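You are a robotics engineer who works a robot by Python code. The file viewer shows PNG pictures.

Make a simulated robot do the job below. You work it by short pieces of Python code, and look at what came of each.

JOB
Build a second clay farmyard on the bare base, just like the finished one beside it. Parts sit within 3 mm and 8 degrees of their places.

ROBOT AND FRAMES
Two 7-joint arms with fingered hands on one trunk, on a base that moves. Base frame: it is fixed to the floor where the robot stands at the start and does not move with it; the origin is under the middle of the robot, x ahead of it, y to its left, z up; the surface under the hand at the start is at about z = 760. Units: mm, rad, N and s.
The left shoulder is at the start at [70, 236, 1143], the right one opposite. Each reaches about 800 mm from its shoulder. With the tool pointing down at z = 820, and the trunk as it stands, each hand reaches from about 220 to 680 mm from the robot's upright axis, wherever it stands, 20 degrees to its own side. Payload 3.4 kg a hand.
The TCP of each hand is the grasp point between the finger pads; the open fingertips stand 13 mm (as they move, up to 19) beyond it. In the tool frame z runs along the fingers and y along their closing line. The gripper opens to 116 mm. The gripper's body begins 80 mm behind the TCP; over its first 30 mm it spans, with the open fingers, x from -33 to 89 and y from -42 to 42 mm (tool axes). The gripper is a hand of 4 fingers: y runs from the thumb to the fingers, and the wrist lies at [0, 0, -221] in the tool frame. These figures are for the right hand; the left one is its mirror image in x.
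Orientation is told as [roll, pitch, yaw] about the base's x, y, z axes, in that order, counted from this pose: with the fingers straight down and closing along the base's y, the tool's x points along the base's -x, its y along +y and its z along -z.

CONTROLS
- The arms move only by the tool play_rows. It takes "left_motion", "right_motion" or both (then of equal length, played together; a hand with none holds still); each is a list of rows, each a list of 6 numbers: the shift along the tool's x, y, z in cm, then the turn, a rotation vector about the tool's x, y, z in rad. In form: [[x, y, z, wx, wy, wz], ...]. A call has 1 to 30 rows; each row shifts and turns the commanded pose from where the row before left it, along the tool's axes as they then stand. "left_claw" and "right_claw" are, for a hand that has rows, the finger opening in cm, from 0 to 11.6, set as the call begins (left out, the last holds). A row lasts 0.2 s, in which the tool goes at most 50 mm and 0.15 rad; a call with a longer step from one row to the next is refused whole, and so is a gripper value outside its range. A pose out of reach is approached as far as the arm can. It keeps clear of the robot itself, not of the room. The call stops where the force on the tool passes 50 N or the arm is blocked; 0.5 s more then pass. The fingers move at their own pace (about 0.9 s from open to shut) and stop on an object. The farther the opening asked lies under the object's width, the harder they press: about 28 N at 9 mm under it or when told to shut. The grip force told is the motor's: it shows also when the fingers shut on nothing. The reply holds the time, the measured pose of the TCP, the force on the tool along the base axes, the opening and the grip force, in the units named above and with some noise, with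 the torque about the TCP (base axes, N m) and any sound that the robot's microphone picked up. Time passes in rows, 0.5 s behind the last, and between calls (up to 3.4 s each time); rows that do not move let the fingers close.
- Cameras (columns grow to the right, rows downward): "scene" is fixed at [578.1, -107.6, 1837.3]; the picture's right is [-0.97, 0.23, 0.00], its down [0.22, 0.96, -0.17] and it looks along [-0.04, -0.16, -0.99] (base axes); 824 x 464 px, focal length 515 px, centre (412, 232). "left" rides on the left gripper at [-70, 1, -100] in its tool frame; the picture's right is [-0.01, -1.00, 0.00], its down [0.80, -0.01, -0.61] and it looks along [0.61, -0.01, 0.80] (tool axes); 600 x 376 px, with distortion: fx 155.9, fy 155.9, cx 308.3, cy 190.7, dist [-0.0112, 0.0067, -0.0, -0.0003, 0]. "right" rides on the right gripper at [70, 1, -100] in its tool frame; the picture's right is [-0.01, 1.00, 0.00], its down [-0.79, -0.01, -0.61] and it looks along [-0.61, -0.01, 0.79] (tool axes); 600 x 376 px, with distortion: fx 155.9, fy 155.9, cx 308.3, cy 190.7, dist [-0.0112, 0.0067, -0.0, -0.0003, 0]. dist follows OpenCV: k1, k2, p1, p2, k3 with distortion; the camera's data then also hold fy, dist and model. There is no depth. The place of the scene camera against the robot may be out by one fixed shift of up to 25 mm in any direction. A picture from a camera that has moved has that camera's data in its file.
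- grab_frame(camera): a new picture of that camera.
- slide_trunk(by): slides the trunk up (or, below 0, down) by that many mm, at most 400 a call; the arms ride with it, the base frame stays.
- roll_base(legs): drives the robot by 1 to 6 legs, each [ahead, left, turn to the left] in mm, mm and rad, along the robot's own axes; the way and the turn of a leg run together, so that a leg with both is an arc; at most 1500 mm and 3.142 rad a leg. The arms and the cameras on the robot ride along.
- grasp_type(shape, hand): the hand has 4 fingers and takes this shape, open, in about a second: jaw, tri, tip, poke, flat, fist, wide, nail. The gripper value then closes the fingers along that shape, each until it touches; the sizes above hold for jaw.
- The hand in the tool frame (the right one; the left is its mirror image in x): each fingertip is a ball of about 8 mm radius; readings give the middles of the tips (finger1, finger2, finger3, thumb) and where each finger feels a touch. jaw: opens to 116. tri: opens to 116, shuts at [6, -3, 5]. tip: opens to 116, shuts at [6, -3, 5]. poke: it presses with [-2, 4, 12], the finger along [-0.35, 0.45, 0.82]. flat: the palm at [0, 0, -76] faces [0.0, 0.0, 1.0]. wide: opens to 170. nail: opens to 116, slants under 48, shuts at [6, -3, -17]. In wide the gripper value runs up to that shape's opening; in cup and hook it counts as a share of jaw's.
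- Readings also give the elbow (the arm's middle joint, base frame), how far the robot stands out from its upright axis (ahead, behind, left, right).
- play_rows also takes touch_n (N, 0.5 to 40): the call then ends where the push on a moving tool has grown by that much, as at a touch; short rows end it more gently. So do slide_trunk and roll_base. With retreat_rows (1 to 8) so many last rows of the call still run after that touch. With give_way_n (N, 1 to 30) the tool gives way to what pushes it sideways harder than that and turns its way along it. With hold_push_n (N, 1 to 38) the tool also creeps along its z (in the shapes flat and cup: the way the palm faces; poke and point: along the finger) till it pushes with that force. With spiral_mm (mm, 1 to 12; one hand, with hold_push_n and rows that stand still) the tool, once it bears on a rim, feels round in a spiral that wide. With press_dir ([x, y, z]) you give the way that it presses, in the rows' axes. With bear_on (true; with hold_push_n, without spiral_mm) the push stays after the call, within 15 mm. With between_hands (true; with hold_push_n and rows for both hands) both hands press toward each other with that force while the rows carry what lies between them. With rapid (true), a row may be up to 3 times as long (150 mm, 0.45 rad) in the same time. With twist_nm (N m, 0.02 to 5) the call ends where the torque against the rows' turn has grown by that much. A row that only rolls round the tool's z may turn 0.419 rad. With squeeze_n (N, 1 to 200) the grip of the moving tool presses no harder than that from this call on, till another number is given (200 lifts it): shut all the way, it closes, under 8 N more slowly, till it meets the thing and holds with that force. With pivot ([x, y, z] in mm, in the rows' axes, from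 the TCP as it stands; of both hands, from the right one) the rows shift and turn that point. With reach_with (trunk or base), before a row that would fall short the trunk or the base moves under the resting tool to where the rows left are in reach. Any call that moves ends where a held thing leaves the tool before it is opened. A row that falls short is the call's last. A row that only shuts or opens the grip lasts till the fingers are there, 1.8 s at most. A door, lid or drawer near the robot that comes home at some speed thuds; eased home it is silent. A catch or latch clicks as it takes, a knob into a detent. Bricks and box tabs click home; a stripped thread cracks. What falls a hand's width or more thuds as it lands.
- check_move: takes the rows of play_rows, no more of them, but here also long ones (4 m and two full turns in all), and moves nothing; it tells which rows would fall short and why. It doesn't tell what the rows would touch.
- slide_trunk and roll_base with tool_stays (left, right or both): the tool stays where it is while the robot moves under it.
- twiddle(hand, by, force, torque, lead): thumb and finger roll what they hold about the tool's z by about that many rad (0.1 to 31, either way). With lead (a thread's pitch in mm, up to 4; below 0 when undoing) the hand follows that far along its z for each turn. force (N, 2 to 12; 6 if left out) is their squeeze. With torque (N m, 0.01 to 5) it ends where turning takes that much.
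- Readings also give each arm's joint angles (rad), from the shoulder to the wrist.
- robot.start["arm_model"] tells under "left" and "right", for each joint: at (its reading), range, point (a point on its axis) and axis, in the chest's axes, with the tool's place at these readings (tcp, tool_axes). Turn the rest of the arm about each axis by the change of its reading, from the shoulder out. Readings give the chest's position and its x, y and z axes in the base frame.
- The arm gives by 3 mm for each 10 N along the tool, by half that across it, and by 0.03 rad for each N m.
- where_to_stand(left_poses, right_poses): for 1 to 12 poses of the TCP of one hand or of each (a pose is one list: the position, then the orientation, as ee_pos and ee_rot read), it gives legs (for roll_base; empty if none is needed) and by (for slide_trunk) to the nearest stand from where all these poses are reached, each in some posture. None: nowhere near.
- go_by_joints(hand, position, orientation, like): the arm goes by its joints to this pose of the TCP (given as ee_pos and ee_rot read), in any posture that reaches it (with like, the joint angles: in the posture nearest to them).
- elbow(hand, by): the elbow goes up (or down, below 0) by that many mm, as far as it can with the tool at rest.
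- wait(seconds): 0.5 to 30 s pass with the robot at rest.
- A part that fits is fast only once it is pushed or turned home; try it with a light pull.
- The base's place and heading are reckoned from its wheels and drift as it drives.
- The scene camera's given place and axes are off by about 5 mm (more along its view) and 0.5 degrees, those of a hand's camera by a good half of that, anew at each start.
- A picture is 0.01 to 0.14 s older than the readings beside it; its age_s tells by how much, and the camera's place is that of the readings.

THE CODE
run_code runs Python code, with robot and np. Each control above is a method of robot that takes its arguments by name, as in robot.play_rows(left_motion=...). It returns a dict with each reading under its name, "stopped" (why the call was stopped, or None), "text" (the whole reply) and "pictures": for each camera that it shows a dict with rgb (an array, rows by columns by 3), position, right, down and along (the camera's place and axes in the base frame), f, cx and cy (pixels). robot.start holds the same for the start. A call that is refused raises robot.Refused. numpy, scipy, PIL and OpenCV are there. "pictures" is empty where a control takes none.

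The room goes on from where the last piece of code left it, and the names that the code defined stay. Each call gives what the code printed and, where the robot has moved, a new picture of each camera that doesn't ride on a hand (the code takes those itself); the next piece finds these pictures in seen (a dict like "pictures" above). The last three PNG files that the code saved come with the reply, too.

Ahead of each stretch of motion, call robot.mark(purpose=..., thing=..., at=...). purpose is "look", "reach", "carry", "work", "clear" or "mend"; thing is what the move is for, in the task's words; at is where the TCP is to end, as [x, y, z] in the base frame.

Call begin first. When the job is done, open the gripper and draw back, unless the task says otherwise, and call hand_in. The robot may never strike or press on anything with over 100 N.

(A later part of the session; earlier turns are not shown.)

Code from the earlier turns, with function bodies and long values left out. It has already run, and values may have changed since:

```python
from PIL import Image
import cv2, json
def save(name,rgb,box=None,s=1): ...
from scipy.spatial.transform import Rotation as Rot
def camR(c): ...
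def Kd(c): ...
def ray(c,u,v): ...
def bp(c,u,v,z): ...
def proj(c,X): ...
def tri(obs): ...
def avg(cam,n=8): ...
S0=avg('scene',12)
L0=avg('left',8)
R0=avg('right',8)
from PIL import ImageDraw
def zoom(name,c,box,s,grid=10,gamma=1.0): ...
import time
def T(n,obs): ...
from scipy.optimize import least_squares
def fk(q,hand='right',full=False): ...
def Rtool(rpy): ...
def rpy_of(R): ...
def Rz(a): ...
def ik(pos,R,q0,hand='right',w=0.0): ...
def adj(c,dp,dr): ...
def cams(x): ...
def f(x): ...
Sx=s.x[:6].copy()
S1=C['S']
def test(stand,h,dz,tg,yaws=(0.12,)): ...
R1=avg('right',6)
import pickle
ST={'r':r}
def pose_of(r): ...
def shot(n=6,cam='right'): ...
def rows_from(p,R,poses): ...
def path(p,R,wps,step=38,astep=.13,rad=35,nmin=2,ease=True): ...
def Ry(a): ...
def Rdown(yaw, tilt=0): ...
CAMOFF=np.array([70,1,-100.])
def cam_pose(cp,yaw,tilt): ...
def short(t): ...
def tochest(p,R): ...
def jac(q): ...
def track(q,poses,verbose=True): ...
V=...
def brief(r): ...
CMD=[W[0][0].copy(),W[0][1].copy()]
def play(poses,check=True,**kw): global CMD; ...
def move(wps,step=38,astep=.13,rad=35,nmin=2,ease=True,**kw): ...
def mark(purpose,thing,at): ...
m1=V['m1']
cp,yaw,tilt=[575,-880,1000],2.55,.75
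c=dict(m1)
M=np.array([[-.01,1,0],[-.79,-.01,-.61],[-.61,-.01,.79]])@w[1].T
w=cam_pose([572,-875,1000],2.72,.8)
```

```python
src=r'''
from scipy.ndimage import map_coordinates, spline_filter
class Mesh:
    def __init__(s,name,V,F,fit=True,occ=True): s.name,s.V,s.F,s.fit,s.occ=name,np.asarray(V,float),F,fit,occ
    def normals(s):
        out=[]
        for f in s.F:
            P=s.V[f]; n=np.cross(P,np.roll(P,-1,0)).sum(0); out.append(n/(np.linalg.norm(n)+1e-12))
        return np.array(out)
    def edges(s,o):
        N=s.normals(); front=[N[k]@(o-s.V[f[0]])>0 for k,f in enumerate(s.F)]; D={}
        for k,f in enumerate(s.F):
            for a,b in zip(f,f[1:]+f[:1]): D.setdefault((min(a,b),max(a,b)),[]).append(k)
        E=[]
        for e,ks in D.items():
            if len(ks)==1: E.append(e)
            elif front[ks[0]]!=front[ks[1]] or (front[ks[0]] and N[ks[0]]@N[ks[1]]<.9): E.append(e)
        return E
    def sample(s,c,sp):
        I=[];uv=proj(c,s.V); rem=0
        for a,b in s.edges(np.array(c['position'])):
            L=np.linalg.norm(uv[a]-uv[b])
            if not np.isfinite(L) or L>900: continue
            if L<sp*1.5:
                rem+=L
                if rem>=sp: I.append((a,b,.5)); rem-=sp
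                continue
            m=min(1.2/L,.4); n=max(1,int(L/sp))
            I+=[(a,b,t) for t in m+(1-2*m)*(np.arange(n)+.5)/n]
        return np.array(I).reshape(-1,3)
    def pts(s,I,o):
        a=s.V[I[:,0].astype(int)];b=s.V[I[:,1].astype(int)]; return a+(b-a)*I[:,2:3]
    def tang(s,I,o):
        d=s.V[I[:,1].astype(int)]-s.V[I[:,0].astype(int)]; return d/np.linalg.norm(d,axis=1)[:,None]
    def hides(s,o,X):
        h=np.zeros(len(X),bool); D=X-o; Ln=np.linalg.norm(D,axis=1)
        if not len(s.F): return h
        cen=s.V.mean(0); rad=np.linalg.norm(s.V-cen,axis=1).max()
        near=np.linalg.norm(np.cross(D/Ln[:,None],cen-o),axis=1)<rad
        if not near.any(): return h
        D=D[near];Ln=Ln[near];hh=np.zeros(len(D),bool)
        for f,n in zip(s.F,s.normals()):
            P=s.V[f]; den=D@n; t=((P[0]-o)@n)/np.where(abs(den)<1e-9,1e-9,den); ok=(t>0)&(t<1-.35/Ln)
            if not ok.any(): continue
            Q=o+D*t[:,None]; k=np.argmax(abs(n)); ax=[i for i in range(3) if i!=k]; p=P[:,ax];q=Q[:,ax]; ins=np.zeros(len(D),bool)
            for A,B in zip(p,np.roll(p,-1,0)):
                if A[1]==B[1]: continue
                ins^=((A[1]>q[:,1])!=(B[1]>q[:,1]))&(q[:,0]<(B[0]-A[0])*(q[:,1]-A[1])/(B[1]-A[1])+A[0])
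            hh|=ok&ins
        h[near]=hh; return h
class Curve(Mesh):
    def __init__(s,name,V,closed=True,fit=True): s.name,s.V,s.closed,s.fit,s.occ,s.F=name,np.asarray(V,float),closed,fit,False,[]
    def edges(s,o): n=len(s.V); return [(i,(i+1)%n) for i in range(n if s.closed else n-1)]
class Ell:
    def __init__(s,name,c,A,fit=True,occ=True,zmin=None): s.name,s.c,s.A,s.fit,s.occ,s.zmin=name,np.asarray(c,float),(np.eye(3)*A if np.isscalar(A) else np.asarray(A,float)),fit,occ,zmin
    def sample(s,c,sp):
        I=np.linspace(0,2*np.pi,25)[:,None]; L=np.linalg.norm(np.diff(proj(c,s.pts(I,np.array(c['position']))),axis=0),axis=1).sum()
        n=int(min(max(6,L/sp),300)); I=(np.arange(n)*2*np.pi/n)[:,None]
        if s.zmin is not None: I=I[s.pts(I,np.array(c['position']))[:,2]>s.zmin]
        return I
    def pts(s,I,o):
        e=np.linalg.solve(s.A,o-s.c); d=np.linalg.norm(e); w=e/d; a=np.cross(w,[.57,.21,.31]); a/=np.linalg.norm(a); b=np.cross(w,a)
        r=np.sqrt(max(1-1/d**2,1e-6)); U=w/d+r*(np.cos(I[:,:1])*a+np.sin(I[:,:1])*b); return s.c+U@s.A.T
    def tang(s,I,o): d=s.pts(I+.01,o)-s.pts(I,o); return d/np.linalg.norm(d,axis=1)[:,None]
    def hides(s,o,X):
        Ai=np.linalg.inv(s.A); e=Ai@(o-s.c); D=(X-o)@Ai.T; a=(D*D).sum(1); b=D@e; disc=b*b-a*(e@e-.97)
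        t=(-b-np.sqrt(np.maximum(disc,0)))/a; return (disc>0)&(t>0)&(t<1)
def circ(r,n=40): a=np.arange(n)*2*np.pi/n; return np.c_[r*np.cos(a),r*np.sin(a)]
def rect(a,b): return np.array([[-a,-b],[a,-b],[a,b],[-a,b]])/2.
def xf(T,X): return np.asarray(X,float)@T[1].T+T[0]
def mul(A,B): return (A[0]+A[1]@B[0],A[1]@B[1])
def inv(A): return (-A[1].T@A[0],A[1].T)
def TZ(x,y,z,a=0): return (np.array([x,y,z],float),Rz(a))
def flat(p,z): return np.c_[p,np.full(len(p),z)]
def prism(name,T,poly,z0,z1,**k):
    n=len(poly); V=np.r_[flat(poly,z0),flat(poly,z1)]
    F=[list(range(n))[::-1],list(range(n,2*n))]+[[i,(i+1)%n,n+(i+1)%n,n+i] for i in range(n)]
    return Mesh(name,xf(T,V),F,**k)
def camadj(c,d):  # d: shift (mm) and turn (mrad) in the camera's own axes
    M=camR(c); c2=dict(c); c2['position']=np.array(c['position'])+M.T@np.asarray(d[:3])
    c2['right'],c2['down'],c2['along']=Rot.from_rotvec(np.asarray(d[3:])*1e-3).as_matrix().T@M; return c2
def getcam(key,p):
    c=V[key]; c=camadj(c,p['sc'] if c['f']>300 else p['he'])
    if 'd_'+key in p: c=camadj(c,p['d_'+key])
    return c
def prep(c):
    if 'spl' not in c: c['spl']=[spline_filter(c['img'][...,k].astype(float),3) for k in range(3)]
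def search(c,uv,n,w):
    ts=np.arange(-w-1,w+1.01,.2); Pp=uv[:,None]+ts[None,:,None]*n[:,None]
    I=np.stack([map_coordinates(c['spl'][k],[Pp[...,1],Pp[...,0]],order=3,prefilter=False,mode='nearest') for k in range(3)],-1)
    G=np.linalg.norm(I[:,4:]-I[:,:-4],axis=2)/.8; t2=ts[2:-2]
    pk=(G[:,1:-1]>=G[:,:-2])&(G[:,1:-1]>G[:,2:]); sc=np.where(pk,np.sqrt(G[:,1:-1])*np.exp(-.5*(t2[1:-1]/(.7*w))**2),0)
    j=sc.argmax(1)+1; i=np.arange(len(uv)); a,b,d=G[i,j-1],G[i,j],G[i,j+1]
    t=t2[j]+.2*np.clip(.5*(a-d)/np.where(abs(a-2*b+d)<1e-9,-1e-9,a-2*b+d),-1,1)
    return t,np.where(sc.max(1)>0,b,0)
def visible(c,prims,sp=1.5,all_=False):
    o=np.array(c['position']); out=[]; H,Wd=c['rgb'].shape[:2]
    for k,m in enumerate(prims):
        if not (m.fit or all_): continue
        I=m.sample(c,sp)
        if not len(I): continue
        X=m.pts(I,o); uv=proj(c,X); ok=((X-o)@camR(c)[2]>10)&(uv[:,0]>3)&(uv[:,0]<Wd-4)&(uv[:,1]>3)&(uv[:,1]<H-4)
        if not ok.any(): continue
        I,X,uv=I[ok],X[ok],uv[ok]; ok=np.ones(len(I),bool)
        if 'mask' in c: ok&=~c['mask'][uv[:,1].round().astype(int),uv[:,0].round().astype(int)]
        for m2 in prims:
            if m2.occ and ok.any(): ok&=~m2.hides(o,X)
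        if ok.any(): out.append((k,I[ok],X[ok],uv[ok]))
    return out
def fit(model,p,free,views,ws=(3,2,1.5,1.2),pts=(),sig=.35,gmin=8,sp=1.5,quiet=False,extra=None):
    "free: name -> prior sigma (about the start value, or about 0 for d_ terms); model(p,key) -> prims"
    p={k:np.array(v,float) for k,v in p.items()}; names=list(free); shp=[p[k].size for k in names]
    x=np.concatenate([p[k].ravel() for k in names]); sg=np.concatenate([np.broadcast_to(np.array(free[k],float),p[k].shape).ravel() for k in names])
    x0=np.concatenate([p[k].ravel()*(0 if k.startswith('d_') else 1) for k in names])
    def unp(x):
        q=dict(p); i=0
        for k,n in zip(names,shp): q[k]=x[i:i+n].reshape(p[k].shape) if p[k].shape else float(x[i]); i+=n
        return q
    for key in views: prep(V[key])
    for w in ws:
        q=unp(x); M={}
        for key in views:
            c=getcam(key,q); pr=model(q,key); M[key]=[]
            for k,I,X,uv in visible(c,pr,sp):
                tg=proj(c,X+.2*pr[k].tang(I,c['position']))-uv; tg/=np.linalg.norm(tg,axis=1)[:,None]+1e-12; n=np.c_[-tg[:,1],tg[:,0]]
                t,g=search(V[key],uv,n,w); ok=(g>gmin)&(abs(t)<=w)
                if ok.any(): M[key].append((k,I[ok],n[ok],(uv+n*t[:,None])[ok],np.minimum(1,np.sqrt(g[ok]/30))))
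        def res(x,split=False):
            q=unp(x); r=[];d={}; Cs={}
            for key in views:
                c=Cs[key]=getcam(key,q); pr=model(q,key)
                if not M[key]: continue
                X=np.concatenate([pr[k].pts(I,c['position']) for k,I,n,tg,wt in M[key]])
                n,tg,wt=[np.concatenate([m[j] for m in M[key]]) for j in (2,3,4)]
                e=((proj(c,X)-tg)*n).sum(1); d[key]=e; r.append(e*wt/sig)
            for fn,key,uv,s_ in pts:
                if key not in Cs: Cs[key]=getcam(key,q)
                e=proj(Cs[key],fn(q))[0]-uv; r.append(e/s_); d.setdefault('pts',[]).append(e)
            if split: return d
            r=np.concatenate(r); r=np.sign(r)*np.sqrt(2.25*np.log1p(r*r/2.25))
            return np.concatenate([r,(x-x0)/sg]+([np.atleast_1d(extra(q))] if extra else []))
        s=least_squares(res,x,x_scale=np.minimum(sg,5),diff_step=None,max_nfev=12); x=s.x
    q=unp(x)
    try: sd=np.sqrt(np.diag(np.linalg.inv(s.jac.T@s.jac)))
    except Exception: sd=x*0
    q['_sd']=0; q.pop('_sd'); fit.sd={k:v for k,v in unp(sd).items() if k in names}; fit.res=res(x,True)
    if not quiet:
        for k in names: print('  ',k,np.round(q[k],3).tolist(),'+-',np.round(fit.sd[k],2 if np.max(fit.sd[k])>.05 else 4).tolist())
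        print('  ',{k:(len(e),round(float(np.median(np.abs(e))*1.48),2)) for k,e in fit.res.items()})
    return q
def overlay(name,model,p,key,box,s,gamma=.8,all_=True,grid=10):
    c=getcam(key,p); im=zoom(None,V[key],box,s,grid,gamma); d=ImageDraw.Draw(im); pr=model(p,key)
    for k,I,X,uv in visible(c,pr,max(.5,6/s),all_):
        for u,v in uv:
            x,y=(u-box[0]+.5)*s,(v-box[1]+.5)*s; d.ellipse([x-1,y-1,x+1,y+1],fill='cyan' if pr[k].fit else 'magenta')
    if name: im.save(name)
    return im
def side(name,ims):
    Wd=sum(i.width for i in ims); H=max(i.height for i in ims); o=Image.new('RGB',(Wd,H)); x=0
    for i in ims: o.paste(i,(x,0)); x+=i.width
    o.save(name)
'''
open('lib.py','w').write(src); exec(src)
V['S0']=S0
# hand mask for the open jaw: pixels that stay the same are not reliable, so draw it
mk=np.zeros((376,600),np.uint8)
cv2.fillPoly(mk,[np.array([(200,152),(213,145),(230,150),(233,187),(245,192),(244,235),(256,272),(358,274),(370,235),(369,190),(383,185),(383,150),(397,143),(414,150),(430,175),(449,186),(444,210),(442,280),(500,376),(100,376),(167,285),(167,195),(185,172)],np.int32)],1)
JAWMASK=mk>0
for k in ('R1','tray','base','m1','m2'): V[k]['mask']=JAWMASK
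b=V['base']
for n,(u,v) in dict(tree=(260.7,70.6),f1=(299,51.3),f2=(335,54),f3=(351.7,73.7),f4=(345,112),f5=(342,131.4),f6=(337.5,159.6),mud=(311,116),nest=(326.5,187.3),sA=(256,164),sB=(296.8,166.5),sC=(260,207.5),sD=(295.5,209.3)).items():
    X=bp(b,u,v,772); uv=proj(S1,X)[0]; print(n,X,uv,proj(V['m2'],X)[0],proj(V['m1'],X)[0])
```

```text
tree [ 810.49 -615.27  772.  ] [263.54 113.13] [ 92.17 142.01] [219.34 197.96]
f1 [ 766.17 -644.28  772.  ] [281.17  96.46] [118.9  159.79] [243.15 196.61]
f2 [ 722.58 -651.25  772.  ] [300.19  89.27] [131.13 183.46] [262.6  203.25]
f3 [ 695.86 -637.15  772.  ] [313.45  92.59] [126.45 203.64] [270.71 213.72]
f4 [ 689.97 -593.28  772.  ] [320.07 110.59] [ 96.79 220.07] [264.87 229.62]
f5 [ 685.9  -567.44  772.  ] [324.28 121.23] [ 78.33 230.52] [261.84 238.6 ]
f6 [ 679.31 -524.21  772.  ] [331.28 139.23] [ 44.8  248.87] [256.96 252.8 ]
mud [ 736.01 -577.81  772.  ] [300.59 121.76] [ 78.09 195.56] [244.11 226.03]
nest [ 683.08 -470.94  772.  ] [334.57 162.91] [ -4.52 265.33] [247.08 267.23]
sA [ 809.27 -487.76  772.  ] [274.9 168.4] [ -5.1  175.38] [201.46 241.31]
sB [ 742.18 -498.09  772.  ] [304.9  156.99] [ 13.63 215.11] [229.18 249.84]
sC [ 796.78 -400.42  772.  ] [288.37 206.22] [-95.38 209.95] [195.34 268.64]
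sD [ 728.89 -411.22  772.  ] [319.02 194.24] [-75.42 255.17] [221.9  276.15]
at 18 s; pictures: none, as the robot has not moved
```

```python
HN=['tree','f1','f2','f3','f4','f5','f6']
PR=dict(he=np.zeros(6),sc=np.zeros(6),B=np.array([769.3,-449.4,772,.152]),ax=68.,ay=88.,sock=18.,rh=3.,rt=4.,rmud=29.,rnest=20.,zd=0.3)
Ms=camR(S0); PR['sc']=np.r_[Ms@Sx[:3],Ms@Sx[3:]*1e3]
TB=lambda p: TZ(*p['B'])
for n,(u,v) in dict(tree=(260.7,70.6),f1=(299,51.3),f2=(335,54),f3=(351.7,73.7),f4=(345,112),f5=(342,131.4),f6=(337.5,159.6),mud=(311,116),nest=(326.5,187.3),dow=(259,129)).items():
    PR[n]=xf(inv(TB(PR)),bp(b,u,v,772))[:2]
SK=dict(sA=(1,-1),sB=(-1,-1),sC=(1,1),sD=(-1,1))
def bpt(p,n,z=0):
    if n in SK: return xf(TB(p),[SK[n][0]*p['ax']/2,SK[n][1]*p['ay']/2,z])
    return xf(TB(p),[p[n][0],p[n][1],z])
PT=[]
def addb(key,d,s=.5):
    for n,uv in d.items(): PT.append((lambda p,n=n:bpt(p,n),key,np.array(uv),s))
addb('base',dict(tree=(260.7,70.6),f1=(299,51.3),f2=(335,54),f3=(351.7,73.7),f4=(345,112),f5=(342,131.4),f6=(337.5,159.6),mud=(311,116),nest=(326.5,187.3),sA=(256,164),sB=(296.8,166.5),sC=(260,207.5),sD=(295.5,209.3)))
addb('S0',dict(tree=(264,110.5),f1=(281.8,94),f2=(301,87),f3=(314,90.3),f4=(321,108.3),f5=(325,119),f6=(331.8,137.2),mud=(301.5,120),nest=(335,161),sA=(275,165.8),sB=(305,154.7),sC=(288.3,203.7),sD=(319,192.3)))
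addb('m2',dict(tree=(90.3,140.7),f1=(117,158.3),f2=(129.2,182.2),f3=(124.2,202.3),f4=(94.7,219.3),f5=(76.3,229.5),f6=(42.2,247.8),sB=(11.2,213.8)))
addb('m1',dict(f1=(242.5,196.1),f2=(261.3,202.9),f3=(269.3,213.5),f4=(263.9,229.3),f5=(260.9,238.3),f6=(256.1,252.5)))
PR.update(zt=762.,roof=np.array([633,-178,.1]),rw=53.,rl=60.,re=6.,rr=38.,cream=np.array([736.,-188]),blue=np.array([604.,-80]),ringh=26.,ringr=20.,ringh2=26.)
def rpt(p,sx,sy): return xf(TZ(p['roof'][0],p['roof'][1],p['zt'],p['roof'][2]),[sx*p['rw'],sy*p['rl'],p['re'] if sx else p['rr']])
for key,d in dict(tray={(1,-1):(287.3,114.4),(-1,-1):(354.6,115.4),(0,-1):(322.7,116.6),(1,1):(290.3,180.3),(-1,1):(345.5,181.3),(0,1):(318.7,189.5)},
   S0={(1,-1):(353.5,272),(-1,-1):(404,256.3),(0,-1):(377.5,262.3),(1,1):(370.5,329),(-1,1):(421.7,312),(0,1):(395,320.3)},R1={(-1,1):(229.8,63),(1,1):(180.8,64.3)}).items():
    for k,uv in d.items(): PT.append((lambda p,k=k:rpt(p,*k),key,np.array(uv),.5))
for n,key,uv in [('cream','tray',(258.3,144.3)),('cream','S0',(336,298.5)),('cream','R1',(118.5,4.3)),('blue','tray',(328,204.3)),('blue','S0',(412.2,337)),('blue','R1',(216.8,86.3))]:
    PT.append((lambda p,n=n:np.r_[p[n],p['zt']+p['ringh']],key,np.array(uv),.5))
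for k in ('R1','tray','base','m1','m2'): PR['d_'+k]=np.zeros(6)
DS=[.4,.4,.4,1.5,1.5,1.5]
free=dict(he=[3,3,3,6,6,6],sc=[20,20,20,10,10,10],B=[50,50,50,1],ax=9,ay=9,roof=[50,50,1],rw=9,rl=9,re=19,rr=19,cream=20,blue=20,ringh=20,mud=9,nest=9,**{n:9 for n in HN},**{'d_'+k:DS for k in ('R1','tray','base','m1','m2')})
PR=fit(lambda p,k:[],PR,free,[],ws=(1,1),pts=PT)
```

```text
he [0.206, 0.682, 1.109, -0.8, -0.225, -4.0] +- [1.93, 1.28, 2.4, 2.72, 2.16, 2.15]
   sc [-15.103, -2.25, 13.154, -4.392, -3.59, -11.878] +- [7.82, 7.51, 4.07, 6.59, 7.27, 2.38]
   B [768.986, -448.432, 772.057, 0.154] +- [1.72, 1.72, 2.43, 0.01]
   ax 67.916 +- 0.67
   ay 87.991 +- 0.75
   roof [631.672, -175.868, 0.093] +- [1.84, 1.74, 0.0]
   rw 54.376 +- 0.4
   rl 59.716 +- 0.36
   re 7.688 +- 2.85
   rr 42.434 +- 3.17
   cream [733.374, -183.541] +- [1.99, 1.7]
   blue [601.275, -78.412] +- [1.98, 1.93]
   ringh 31.911 +- 2.85
   mud [-52.091, -121.269] +- [0.96, 0.82]
   nest [-88.302, -8.164] +- [0.78, 0.96]
   tree [15.879, -169.729] +- [1.1, 0.7]
   f1 [-32.116, -191.717] +- [1.19, 0.71]
   f2 [-76.034, -191.94] +- [1.2, 0.79]
   f3 [-100.065, -173.989] +- [1.13, 0.86]
   f4 [-99.919, -129.854] +- [0.92, 0.82]
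   f5 [-99.961, -103.912] +- [0.81, 0.79]
   f6 [-99.879, -60.12] +- [0.67, 0.77]
   d_R1 [-0.01, 0.018, -0.005, -0.075, -0.103, -0.098] +- [0.39, 0.39, 0.4, 1.4, 1.43, 1.4]
   d_tray [-0.004, -0.019, 0.011, 0.074, -0.085, 0.174] +- [0.38, 0.39, 0.39, 1.44, 1.42, 1.45]
   d_base [-0.113, -0.038, 0.002, 0.192, -0.299, -0.131] +- [0.37, 0.38, 0.39, 1.38, 1.36, 1.43]
   d_m1 [0.142, 0.088, 0.016, -0.412, 0.719, -0.325] +- [0.38, 0.38, 0.4, 1.32, 1.29, 1.46]
   d_m2 [-0.01, -0.038, -0.005, 0.171, -0.245, 0.13] +- [0.4, 0.4, 0.39, 1.43, 1.4, 1.43]
   {'pts': (60, 0.12)}
at 18 s; pictures: none, as the robot has not moved
```

```python
def base_prims(p,fitpegs=True):
    T=TB(p); pr=[]
    for n,(sx,sy) in SK.items(): pr.append(Curve(n,xf(T,flat(rect(p['sock'],p['sock'])+[sx*p['ax']/2,sy*p['ay']/2],0))))
    for n in HN: pr.append(Curve(n,xf(T,flat(circ(p['rt'] if n=='tree' else p['rh'],16)+p[n],0))))
    pr.append(Curve('mud',xf(T,flat(circ(p['rmud'])+p['mud'],p['zd'])))); pr.append(Curve('nest',xf(T,flat(circ(p['rnest'])+p['nest'],p['zd']))))
    pr.append(prism('dow',T,circ(p['rdow'],16)+p['dow'],0,p['hdow'],fit=fitpegs))
    pr.append(prism('pegp',T,circ(p['rpeg'],16)+p['mud'],0,p['hpegp'],fit=fitpegs))
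    pr.append(prism('pegh',T,circ(p['rpeg'],16)+p['nest'],0,p['hpegh'],fit=fitpegs))
    return pr
def post_poly(p):
    a=p['pa']/2;g=p['pg']/2;d=p['pd'];o=p['po']
    return np.array([(-a,-a),(a,-a),(a,o-g),(a-d,o-g),(a-d,o+g),(a,o+g),(a,a),(o+g,a),(o+g,a-d),(o-g,a-d),(o-g,a),(-a,a)])
def post(name,T,p,**k): return prism(name,T,post_poly(p),0,p['ph'],**k)
def roof_prims(T,p,**k):  # origin: middle, at the height of the eaves' upper edge
    w,l,h,t=p['rw'],p['rl'],p['rr']-p['re'],p['rth']
    poly=np.array([(-w,0),(-w+t*.55,-t*.84),(0,h-t/.84),(w-t*.55,-t*.84),(w,0),(0,h)])
    Tr=mul(T,(np.zeros(3),np.array([[1,0,0],[0,0,-1],[0,1,0.]])))
    return [prism('roof',Tr,poly,-l,l,**k),prism('cup',T,rect(p['cw'],p['cw']),h-p['cw']/2*h/w,h+p['ch'],**k)]
PR.update(rdow=2.5,hdow=70.,rpeg=2.,hpegp=22.,hpegh=22.,pa=17.,pg=6.5,pd=4.5,po=0.,ph=68.,rth=4.,cw=20.,ch=14.)
cs=lambda k:getcam(k,PR)
T('dowtop',[(cs('base'),243,138.5),(cs('S0'),262.2,130.6)])
T('pegp',[(cs('base'),311.2,119.2),(cs('S0'),299.3,116.3),(cs('m2'),51.5,193.3)])
T('cuptop',[(cs('tray'),313.6,153.7),(cs('S0'),379.3,286.8)]);T('cuptop',[(cs('tray'),327.6,167.4),(cs('S0'),393.3,294.7)])
T('trayc',[(cs('tray'),195.6,61),(cs('S0'),285.6,260.4)]);T('trayc',[(cs('tray'),407.7,55),(cs('S0'),421.5,213)])
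T('p1c',[(cs('tray'),262.4,49),(cs('S0'),332.5,238.7)]);T('p3c',[(cs('tray'),406,106),(cs('S0'),422.8,237.3)]);T('p3c',[(cs('tray'),412,118.5),(cs('S0'),429.8,243)])
for n,uvs in dict(p1=[(262.4,49),(279.7,52.3),(262.3,70.5)],p2=[(329.5,65.5),(346.5,62),(346.7,82.5),(330.5,85.5)],p3=[(406,106),(412,118.5),(398.5,128.5),(392.5,116)],p4=[(276,242.5),(285.3,242.5),(286,249),(277,249)]).items():
    print(n,[np.round(bp(cs('tray'),u,v,832)[:2],1).tolist() for u,v in uvs])
```

```text
dowtop [ 807.56 -541.25  837.9 ] [[-0.3, -0.1], [0.2, 0.0]]
pegp [ 735.83 -574.88  791.75] [[-0.1, -0.8], [0.2, 0.3], [-0.8, 0.1]]
cuptop [ 643.65 -185.9   820.58] [[0.5, -0.1], [-0.3, 0.2]]
cuptop [ 619.59 -165.51  818.08] [[-0.0, 0.0], [0.0, -0.0]]
trayc [ 823.3  -284.13  767.55] [[-0.1, -0.3], [0.1, 0.1]]
trayc [ 527.73 -322.34  764.88] [[-0.1, 0.3], [-0.0, -0.1]]
p1c [ 712.16 -295.25  834.18] [[-0.0, -0.9], [0.1, 0.4]]
p3c [ 539.88 -260.92  831.63] [[0.2, -0.3], [-0.0, 0.2]]
p3c [ 528.97 -247.51  835.22] [[-0.4, 0.5], [0.0, -0.3]]
p1 [[712.7, -294.9], [694.5, -294.2], [713.6, -276.6]]
p2 [[640.0, -289.0], [622.1, -293.9], [617.7, -275.9], [635.6, -271.0]]
p3 [[540.2, -260.5], [526.8, -248.0], [539.0, -234.6], [552.4, -248.0]]
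p4 [[697.5, -0.9], [678.9, -3.0], [676.8, 16.3], [695.4, 18.5]]
at 18 s; pictures: none, as the robot has not moved
```

```python
PR.update(p1=np.array([704,-285.5,1.53]),p2=np.array([628.9,-282.4,3.40]),p3=np.array([539.6,-247.7,.8]),p4=np.array([687,7.7,1.684]),pa=18.,zt=765.,ph=68.,pg=7.,pd=4.5,hdow=66.,hpegp=20.,hpegh=20.,ch=15.,cw=22.)
PR['dow']=xf(inv(TB(PR)),[807.5,-541.2,0])[:2]; PR['re']=4.7; PR['rr']=39.4; PR['ringh']=29.
def m_all(p,key):
    pr=[]
    if key in('S0','base','m1','m2'): pr+=base_prims(p)
    if key in('S0','tray','R1'):
        pr+=[post(n,TZ(p[n][0],p[n][1],p['zt'],p[n][2]),p) for n in('p1','p2','p3','p4')]
        pr+=roof_prims(TZ(p['roof'][0],p['roof'][1],p['zt']+p['re'],p['roof'][2]),p)
        for n in('cream','blue'):
            Tn=TZ(*p[n],p['zt']); pr+=[prism(n,Tn,circ(p['ringr']),0,p['ringh']),Curve(n+'h',xf(Tn,flat(circ(p['ringhole'],16),p['ringh']+.01)))]
    return pr
PR['ringhole']=3.
free=dict(he=[3,3,3,6,6,6],sc=[20,20,20,10,10,10],B=[50,50,50,1],ax=9,ay=9,roof=[50,50,1],rw=9,rl=9,re=9,rr=9,cream=20,blue=20,ringh=9,ringr=3,ringhole=1,mud=9,nest=9,dow=5,zt=5,
  sock=2,rh=1,rt=1,rmud=2,rnest=2,rdow=1,hdow=5,rpeg=1,hpegp=5,hpegh=5,pa=2,pg=2,pd=2,po=2,ph=9,cw=3,ch=5,p1=[5,5,.2],p2=[5,5,.2],p3=[5,5,.2],p4=[5,5,.2],
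  **{n:9 for n in HN},**{'d_'+k:DS for k in ('R1','tray','base','m1','m2')})
t0=time.time()
PR=fit(m_all,PR,free,['S0','base','tray','R1','m1','m2'],ws=(2,1.5,1.2),pts=PT); print(time.time()-t0)
overlay('a.png',m_all,PR,'tray',(240,40,420,200),8)
```

```text
he [-0.623, 0.518, 1.553, -2.37, 0.017, -3.259] +- [1.34, 0.83, 1.85, 0.97, 0.96, 1.22]
   sc [-10.003, -1.054, 15.228, -4.093, -9.091, -11.172] +- [2.19, 2.38, 1.95, 1.79, 1.72, 1.09]
   B [769.664, -447.663, 771.723, 0.154] +- [1.19, 0.98, 1.86, 0.0]
   ax 68.079 +- 0.16
   ay 88.148 +- 0.18
   roof [632.141, -174.849, 0.093] +- [1.31, 1.12, 0.0]
   rw 54.598 +- 0.1
   rl 59.966 +- 0.11
   re 2.795 +- 0.3
   rr 36.854 +- 0.34
   cream [733.543, -182.665] +- [1.31, 1.09]
   blue [601.812, -77.294] +- [1.35, 1.17]
   ringh 26.095 +- 0.27
   ringr 19.584 +- 0.06
   ringhole 3.257 +- 0.11
   mud [-52.021, -120.045] +- [0.18, 0.19]
   nest [-88.014, -7.818] +- [0.15, 0.16]
   dow [24.087, -97.941] +- [0.17, 0.18]
   zt 767.022 +- 1.92
   sock 18.455 +- 0.09
   rh 3.067 +- 0.0439
   rt 4.352 +- 0.09
   rmud 30.165 +- 0.06
   rnest 20.062 +- 0.08
   rdow 2.835 +- 0.0489
   hdow 66.812 +- 0.65
   rpeg 2.41 +- 0.07
   hpegp 18.573 +- 0.21
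   hpegh 15.066 +- 0.76
   pa 18.143 +- 0.06
   pg 7.007 +- 0.11
   pd 4.696 +- 0.09
   po 0.16 +- 0.06
   ph 68.521 +- 0.37
   cw 21.46 +- 0.11
   ch 15.252 +- 0.27
   p1 [703.364, -284.226, 1.55] +- [1.27, 1.08, 0.01]
   p2 [629.932, -281.067, 3.394] +- [1.27, 1.11, 0.01]
   p3 [541.954, -247.065, 0.802] +- [1.31, 1.15, 0.01]
   p4 [686.899, 6.813, 1.606] +- [1.4, 1.2, 0.01]
   tree [15.966, -169.844] +- [0.25, 0.26]
   f1 [-32.05, -191.796] +- [0.28, 0.3]
   f2 [-76.04, -191.902] +- [0.3, 0.3]
   f3 [-100.118, -173.933] +- [0.3, 0.3]
   f4 [-99.899, -129.875] +- [0.26, 0.26]
   f5 [-99.947, -103.847] +- [0.25, 0.24]
   f6 [-99.889, -59.977] +- [0.22, 0.22]
   d_R1 [0.089, 0.074, -0.05, 0.188, -0.262, -0.068] +- [0.38, 0.37, 0.35, 1.13, 1.13, 1.03]
   d_tray [-0.024, -0.135, -0.026, -1.05, 0.36, 1.119] +- [0.33, 0.36, 0.35, 1.03, 1.03, 0.97]
   d_base [-0.246, -0.046, 0.074, 0.427, -0.374, -0.156] +- [0.34, 0.36, 0.34, 1.14, 1.14, 1.01]
   d_m1 [0.244, 0.138, -0.034, -0.868, 1.093, -0.631] +- [0.36, 0.36, 0.39, 1.15, 1.19, 1.4]
   d_m2 [-0.077, -0.034, 0.044, 1.205, -0.801, -0.218] +- [0.38, 0.39, 0.37, 1.07, 1.07, 1.07]
   {'S0': (826, 0.19), 'base': (348, 0.15), 'tray': (888, 0.22), 'R1': (476, 0.18), 'm1': (41, 0.14), 'm2': (298, 0.19), 'pts': (60, 0.19)}
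136.3208601474762
at 18 s; pictures: a.png
```

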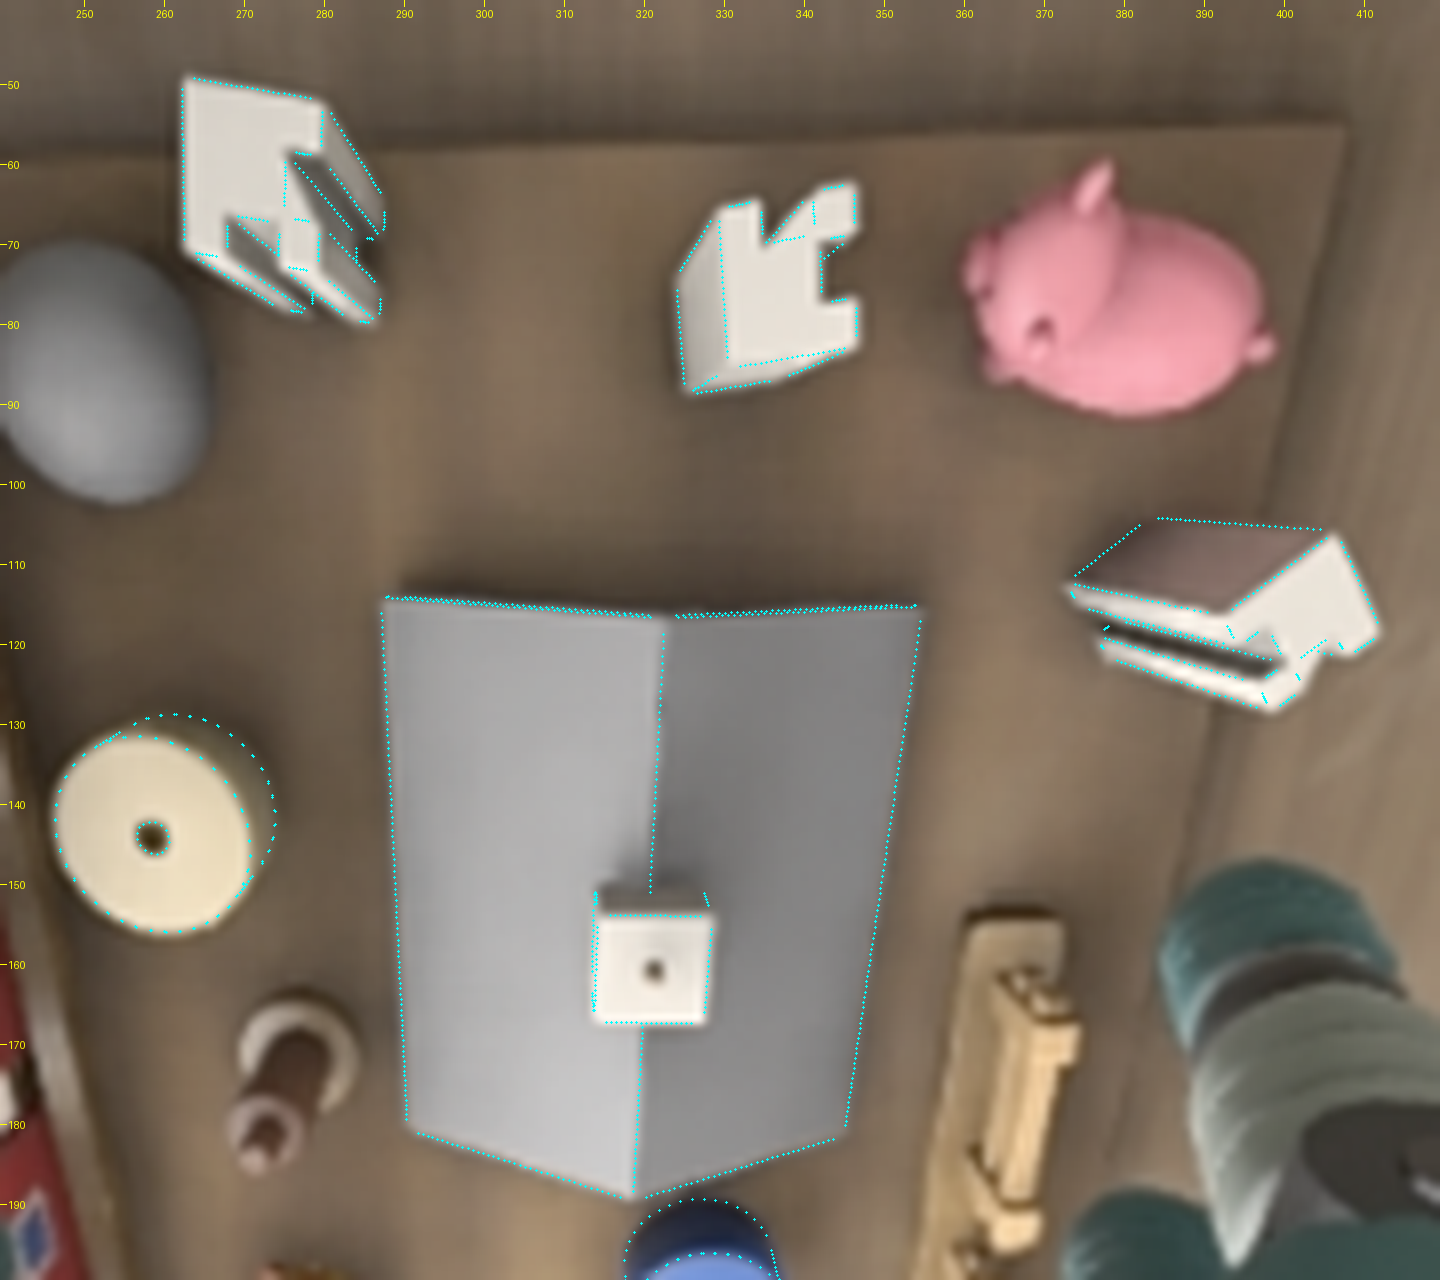

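```python
pickle.dump(PR,open('PR.pkl','wb'))
mark('reach','first barn post',[703,-284,875])
r=robot.grasp_type(shape='tip',hand='right'); brief(r); print(r['right_fingertips'])
V['tipopen']=shot(3)
wps=[(np.array([610,-800,935.]),Rdown(2.2,.45)),(np.array([670,-560,915.]),Rdown(1.2,0)),(np.array([703,-287,880.]),Rdown(-.02))]
move(wps,rad=90,step=42,astep=.14,right_claw=3.6); print(ST['r']['right_fingertips'])
V['p1h']=shot(6)
side('r.png',[Image.fromarray(V['tipopen']['rgb']).resize((900,564)),Image.fromarray(V['p1h']['rgb']).resize((900,564))])
```

```text
t 18.6 pos [594.2, -882.8, 880.1] rot [0.004, 0.798, 2.722] F [0.2, -1.1, 0.0] T [0.02, 0.04, 0.04] gap 116.0 grip 0.0 q [ 2.02  2.46  1.09  1.03  2.75  1.39 -3.01]  
[[19.1, 65.2, 4.5], [-19.4, 65.4, 5.3], [-18.0, -66.1, 4.1], [18.7, -66.8, 4.8]]
t 24.3 pos [702.7, -287.7, 880.7] rot [-0.005, -0.001, -0.018] F [-0.1, -0.5, 0.0] T [-0.02, 0.0, 0.04] gap 34.0 grip 0.1 q [2.02 0.63 1.68 1.87 1.3  1.11 0.83]  {"right joints allow a turn about the tool's z of": [2.094, -4.363]}
   err [-0.3 -0.7  0.7] [-5.02 -0.9   2.  ]
[[19.1, 26.2, 5.1], [-18.8, 26.0, 4.8], [-18.6, -25.9, 4.4], [19.6, -26.3, 5.1]]
at 24 s; pictures: scene, r.png
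```

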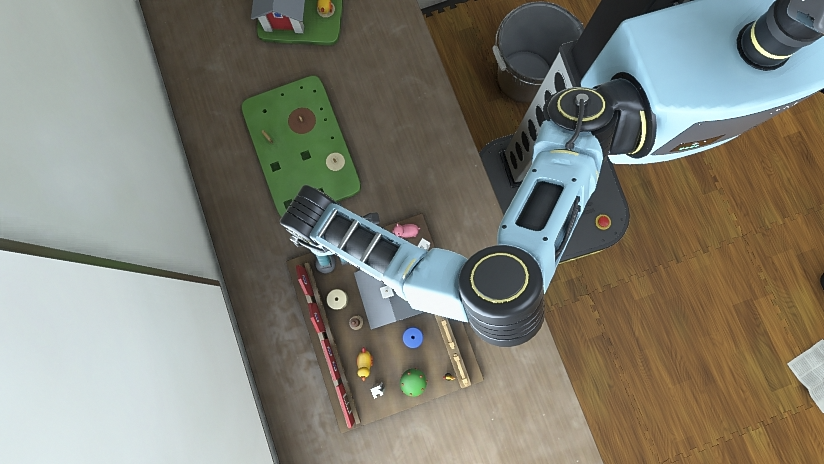

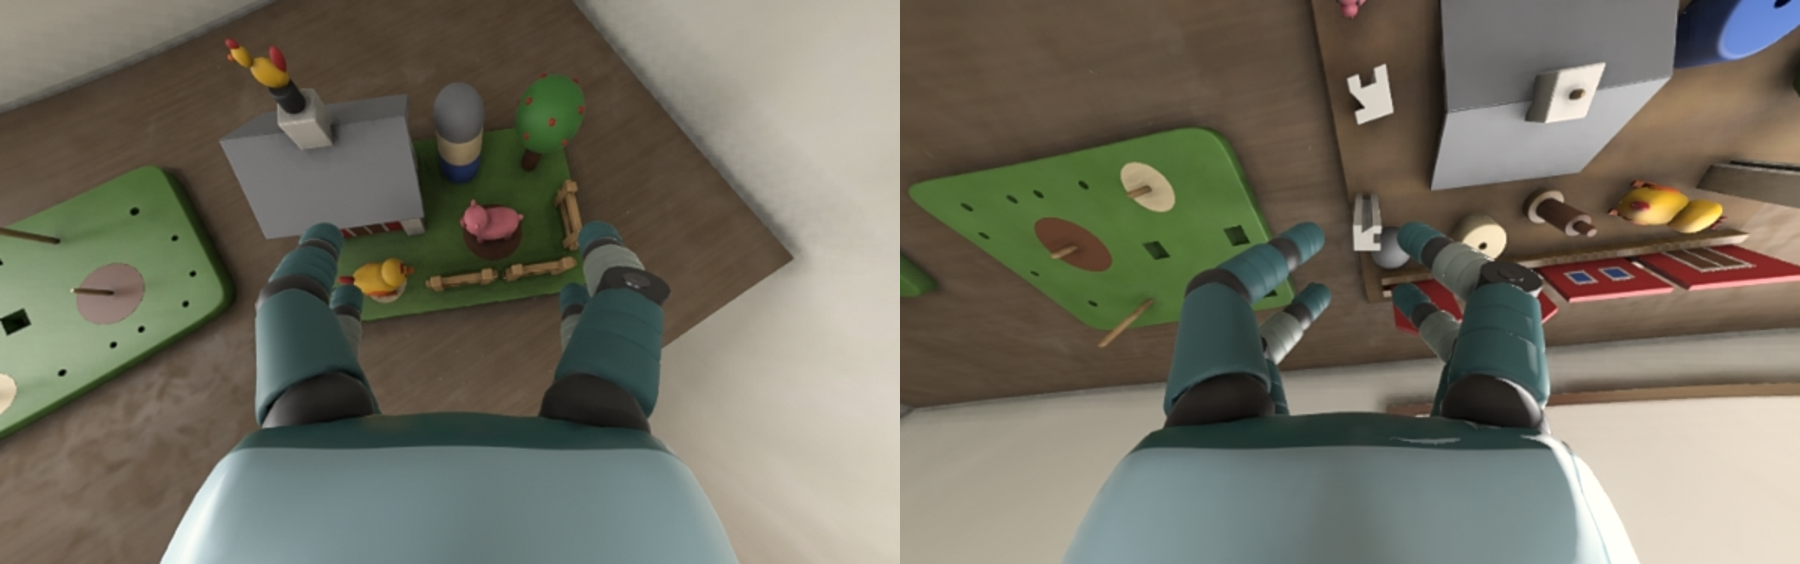

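```python
print(ST['r']['right_shape'])
TC_R=np.array([[-.01,1,0],[-.79,-.01,-.61],[-.61,-.01,.79]])
# nominal mount from the readings
Ms_=[];Ps_=[]
for key,rr in (('tray',None),):pass
x=robot.wait if False else None
pp,RR=pose_of(ST['r']); c=V['p1h']; print(RR.T@(c['position']-pp), camR(c)@RR)
pp,RR=pose_of(robot.start); print(RR.T@(R0['position']-pp), camR(R0)@RR)
def handmask(tips,grow=0):
    c=dict(V['base']); c['position']=CAMOFF; c['right'],c['down'],c['along']=TC_R; c=camadj(c,PR['he'])
    mk=np.zeros((376,600),np.uint8); cv2.fillPoly(mk,[np.array([(168,282),(256,271),(358,272),(444,282),(510,376),(90,376)],np.int32)],1)
    for t in tips:
        t=np.array(t); s=np.sign(t[1]); mid=np.array([t[0],s*(39.5+.137*abs(t[1])),-45]); bs=np.array([t[0],s*27,-78])
        for a,b_,r0,r1 in ((t,mid,8.8,12.5),(mid,bs,12.5,13)):
            for u in np.linspace(0,1,14):
                e=Ell('',a+(b_-a)*u,r0+(r1-r0)*u+grow); uv=proj(c,e.pts(np.linspace(0,6.28,20)[:,None],c['position']))
                cv2.fillConvexPoly(mk,np.clip(uv,-2000,2000).round().astype(np.int32),1)
    return mk>0
def take(key,n=5):
    V[key]=shot(n); V[key]['tips']=np.array(ST['r']['right_fingertips']); V[key]['mask']=handmask(V[key]['tips']); V[key]['r']={k:v for k,v in ST['r'].items() if k!='pictures'}; PR['d_'+key]=np.zeros(6)
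V['p1h']['mask']=handmask(ST['r']['right_fingertips']); PR['d_p1h']=np.zeros(6)
im=V['p1h']['rgb'].copy(); e=cv2.Canny(V['p1h']['mask'].astype(np.uint8)*255,50,150)>0; im[e]=[255,0,255]; save('a.png',im,(150,100,470,330),3)
def m_all(p,key):
    pr=[]
    if key in('S0','base','m1','m2','p1h'): pr+=base_prims(p)
    if key in('S0','tray','R1','p1h'):
        pr+=[post(n,TZ(p[n][0],p[n][1],p['zt'],p[n][2]),p) for n in('p1','p2','p3','p4')]
        pr+=roof_prims(TZ(p['roof'][0],p['roof'][1],p['zt']+p['re'],p['roof'][2]),p)
        for n in('cream','blue'):
            Tn=TZ(*p[n],p['zt']); pr+=[prism(n,Tn,circ(p['ringr'],24),0,p['ringh']),Curve(n+'h',xf(Tn,flat(circ(p['ringhole'],16),p['ringh']+.01)))]
    return pr
overlay('b.png',m_all,PR,'p1h',(120,0,520,230),4)
zoom('c.png',V['base'],(235,235,375,280),10,gamma=.7)
```

```text
tip
[ 69.62  -0.05 -99.47] [[-0.01  1.    0.  ]
 [-0.8  -0.01 -0.61]
 [-0.61 -0.01  0.8 ]]
[ 70.4    0.7  -98.77] [[-0.01  1.    0.  ]
 [-0.79 -0.01 -0.61]
 [-0.61 -0.01  0.79]]
at 24 s; pictures: a.png, b.png, c.png
```

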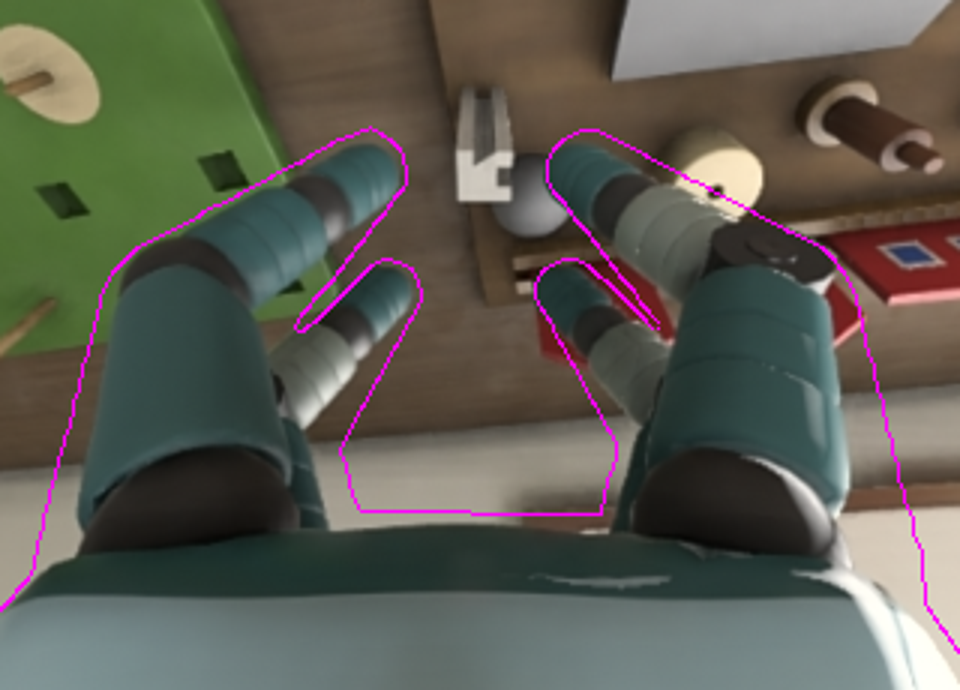

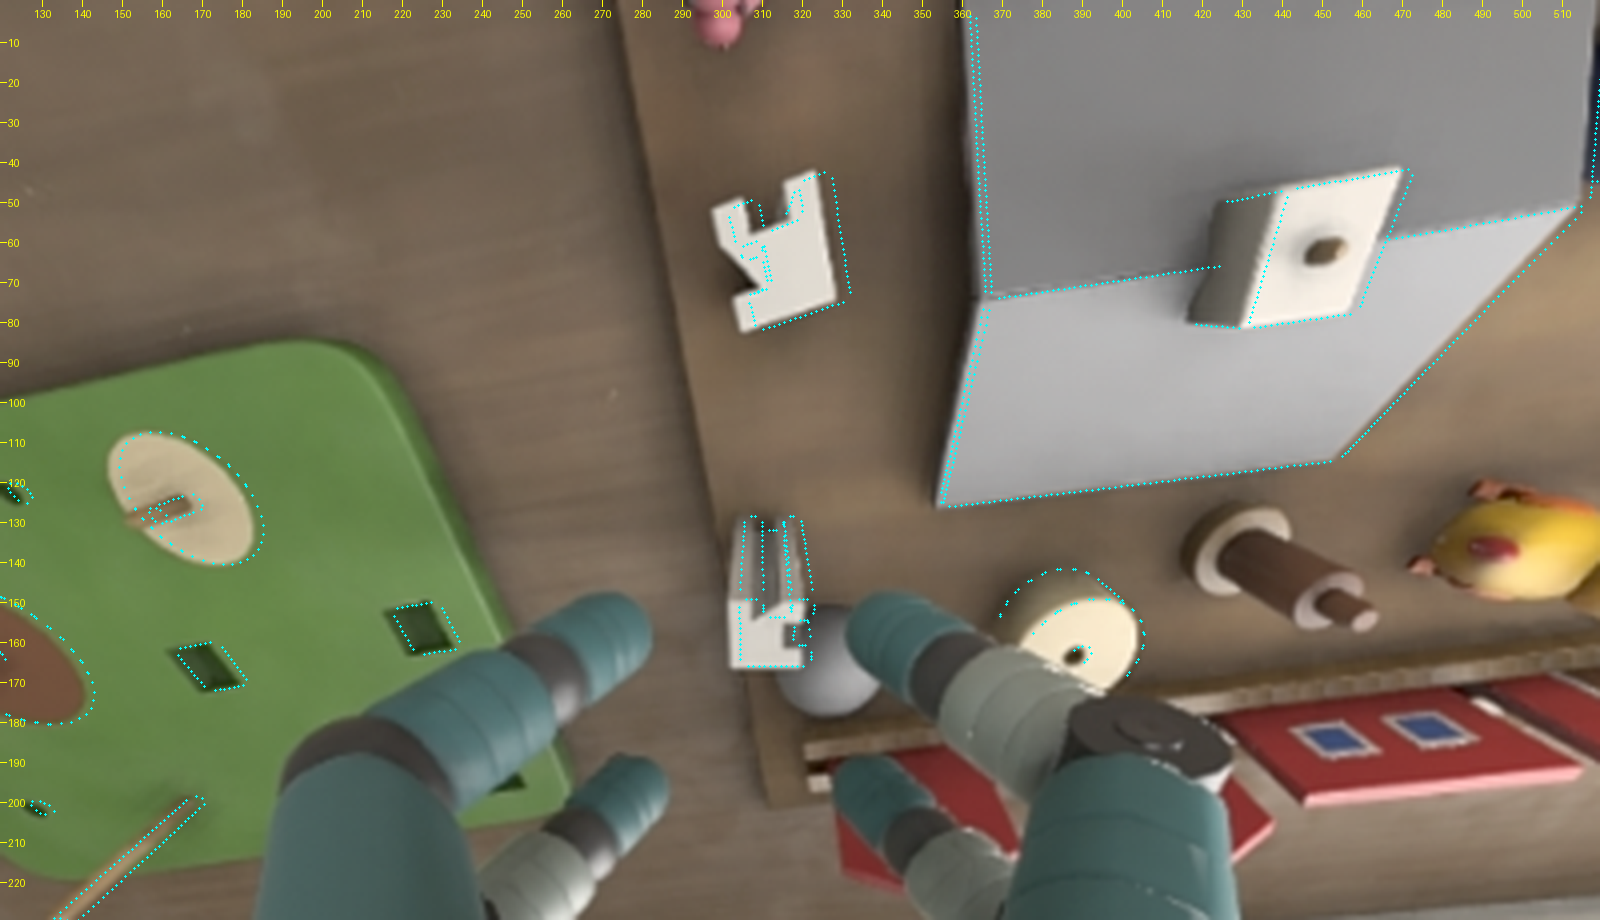

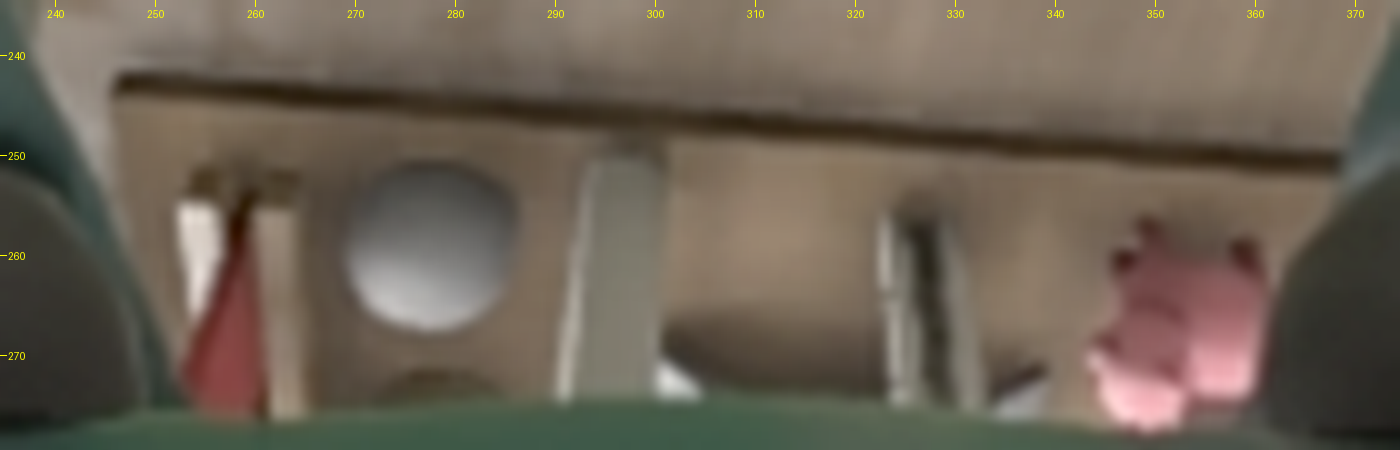

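```python
for i in range(4):
    x=robot.grab_frame(camera='right')['pictures']['right']; print(x['position'],x['along'].tolist())
PR['hpegh']=22.
PT2=PT+[(lambda p:bpt(p,'sD'),'p1h',np.array([225,156.3]),.5),(lambda p:bpt(p,'sB'),'p1h',np.array([170.7,166.3]),.5),
 (lambda p:rpt(p,1,-1),'p1h',np.array([353.5,126]),.5),(lambda p:rpt(p,1,1),'p1h',np.array([452.5,115]),.5),(lambda p:np.r_[p['cream'],p['zt']+p['ringh']],'p1h',np.array([387.7,163.3]),.5),
 (lambda p:xf(TZ(p['p2'][0],p['p2'][1],p['zt'],p['p2'][2]),[-9,-9,p['ph']]),'p1h',np.array([328.3,74.3]),.5)]
fr=dict(he=[3,3,3,6,6,6],sc=[20,20,20,10,10,10],B=[50,50,50,1],roof=[50,50,1],cream=20,blue=20,zt=5,p2=[5,5,.01],**{'d_'+k:DS for k in ('R1','tray','base','m1','m2','p1h')})
Q=fit(lambda p,k:[],PR,fr,[],ws=(1,),pts=PT2,quiet=True)
for n in('p1','p3','p4'): Q[n][:2]+=Q['p2'][:2]-PR['p2'][:2]
for n,v in dict(ax=68.,ay=88.,tree=[16,-170],f1=[-32,-192],f2=[-76,-192],f3=[-100,-174],f4=[-100,-130],f5=[-100,-104],f6=[-100,-60],mud=[-52,-120],nest=[-88,-8],dow=[24,-98]).items(): Q[n]=np.array(v,float)
fr.update(p1=[5,5,.2],p2=[5,5,.2],p3=[5,5,.2],p4=[5,5,.2],pa=1,pg=1,pd=1,ph=3,hpegh=3,hpegp=3,sock=1,rr=2,ch=2,re=2,hdow=2)
t0=time.time()
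PR=fit(m_all,Q,fr,['S0','base','tray','R1','m2','p1h'],ws=(1.5,1.2),pts=PT,sp=2); print(time.time()-t0)
overlay('b.png',m_all,PR,'p1h',(130,30,480,200),4.5)
```

```text
[ 633.  -286.   980.1] [0.6067, -0.0219, -0.7947]
[ 633.  -286.   980.1] [0.6067, -0.0219, -0.7947]
[ 633.  -286.   980.1] [0.6067, -0.0219, -0.7947]
[ 633.  -286.   980.1] [0.6067, -0.0219, -0.7947]
   he [0.726, 0.681, -0.699, -2.608, 0.087, -3.029] +- [0.31, 0.64, 1.02, 0.82, 0.85, 1.06]
   sc [-9.59, -2.245, 13.222, -3.649, -8.576, -11.388] +- [1.77, 1.47, 1.29, 1.35, 1.67, 1.02]
   B [768.466, -448.756, 773.651, 0.154] +- [0.38, 0.28, 1.17, 0.0]
   roof [630.927, -175.847, 0.095] +- [0.37, 0.29, 0.0]
   cream [732.083, -183.611] +- [0.39, 0.29]
   blue [600.484, -78.397] +- [0.41, 0.33]
   zt 769.784 +- 1.18
   p2 [628.659, -282.116, 3.386] +- [0.35, 0.29, 0.0]
   d_R1 [-0.016, 0.273, -0.321, -0.455, -0.809, -0.043] +- [0.34, 0.35, 0.34, 1.04, 1.02, 0.97]
   d_tray [-0.146, 0.052, -0.301, -1.352, 0.075, 1.611] +- [0.29, 0.29, 0.26, 0.97, 0.94, 0.86]
   d_base [-0.212, 0.011, 0.182, 0.807, -0.368, -0.943] +- [0.32, 0.3, 0.27, 1.03, 1.09, 0.95]
   d_m1 [0.164, 0.021, 0.034, -0.032, 0.879, -0.295] +- [0.37, 0.36, 0.39, 1.19, 1.25, 1.45]
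   d_m2 [0.117, -0.012, 0.237, 1.519, -0.795, -0.865] +- [0.33, 0.38, 0.34, 0.99, 0.95, 0.99]
   d_p1h [0.098, -0.337, 0.137, -0.545, 1.001, 0.624] +- [0.39, 0.34, 0.27, 0.92, 0.87, 0.8]
   p1 [702.221, -285.216, 1.55] +- [0.36, 0.28, 0.01]
   p3 [540.755, -247.977, 0.804] +- [0.37, 0.34, 0.01]
   p4 [686.589, 3.742, 1.563] +- [0.47, 0.34, 0.0]
   pa 18.272 +- 0.0404
   pg 7.368 +- 0.08
   pd 4.94 +- 0.07
   ph 67.9 +- 0.23
   hpegh 19.412 +- 0.44
   hpegp 17.866 +- 0.23
   sock 18.474 +- 0.09
   rr 36.696 +- 0.14
   ch 15.274 +- 0.11
   re 2.26 +- 0.15
   hdow 65.817 +- 0.28
   {'S0': (619, 0.19), 'base': (241, 0.16), 'tray': (648, 0.25), 'R1': (341, 0.23), 'm2': (204, 0.19), 'p1h': (1075, 0.29), 'pts': (60, 0.21)}
62.89753818511963
at 24 s; pictures: b.png
```

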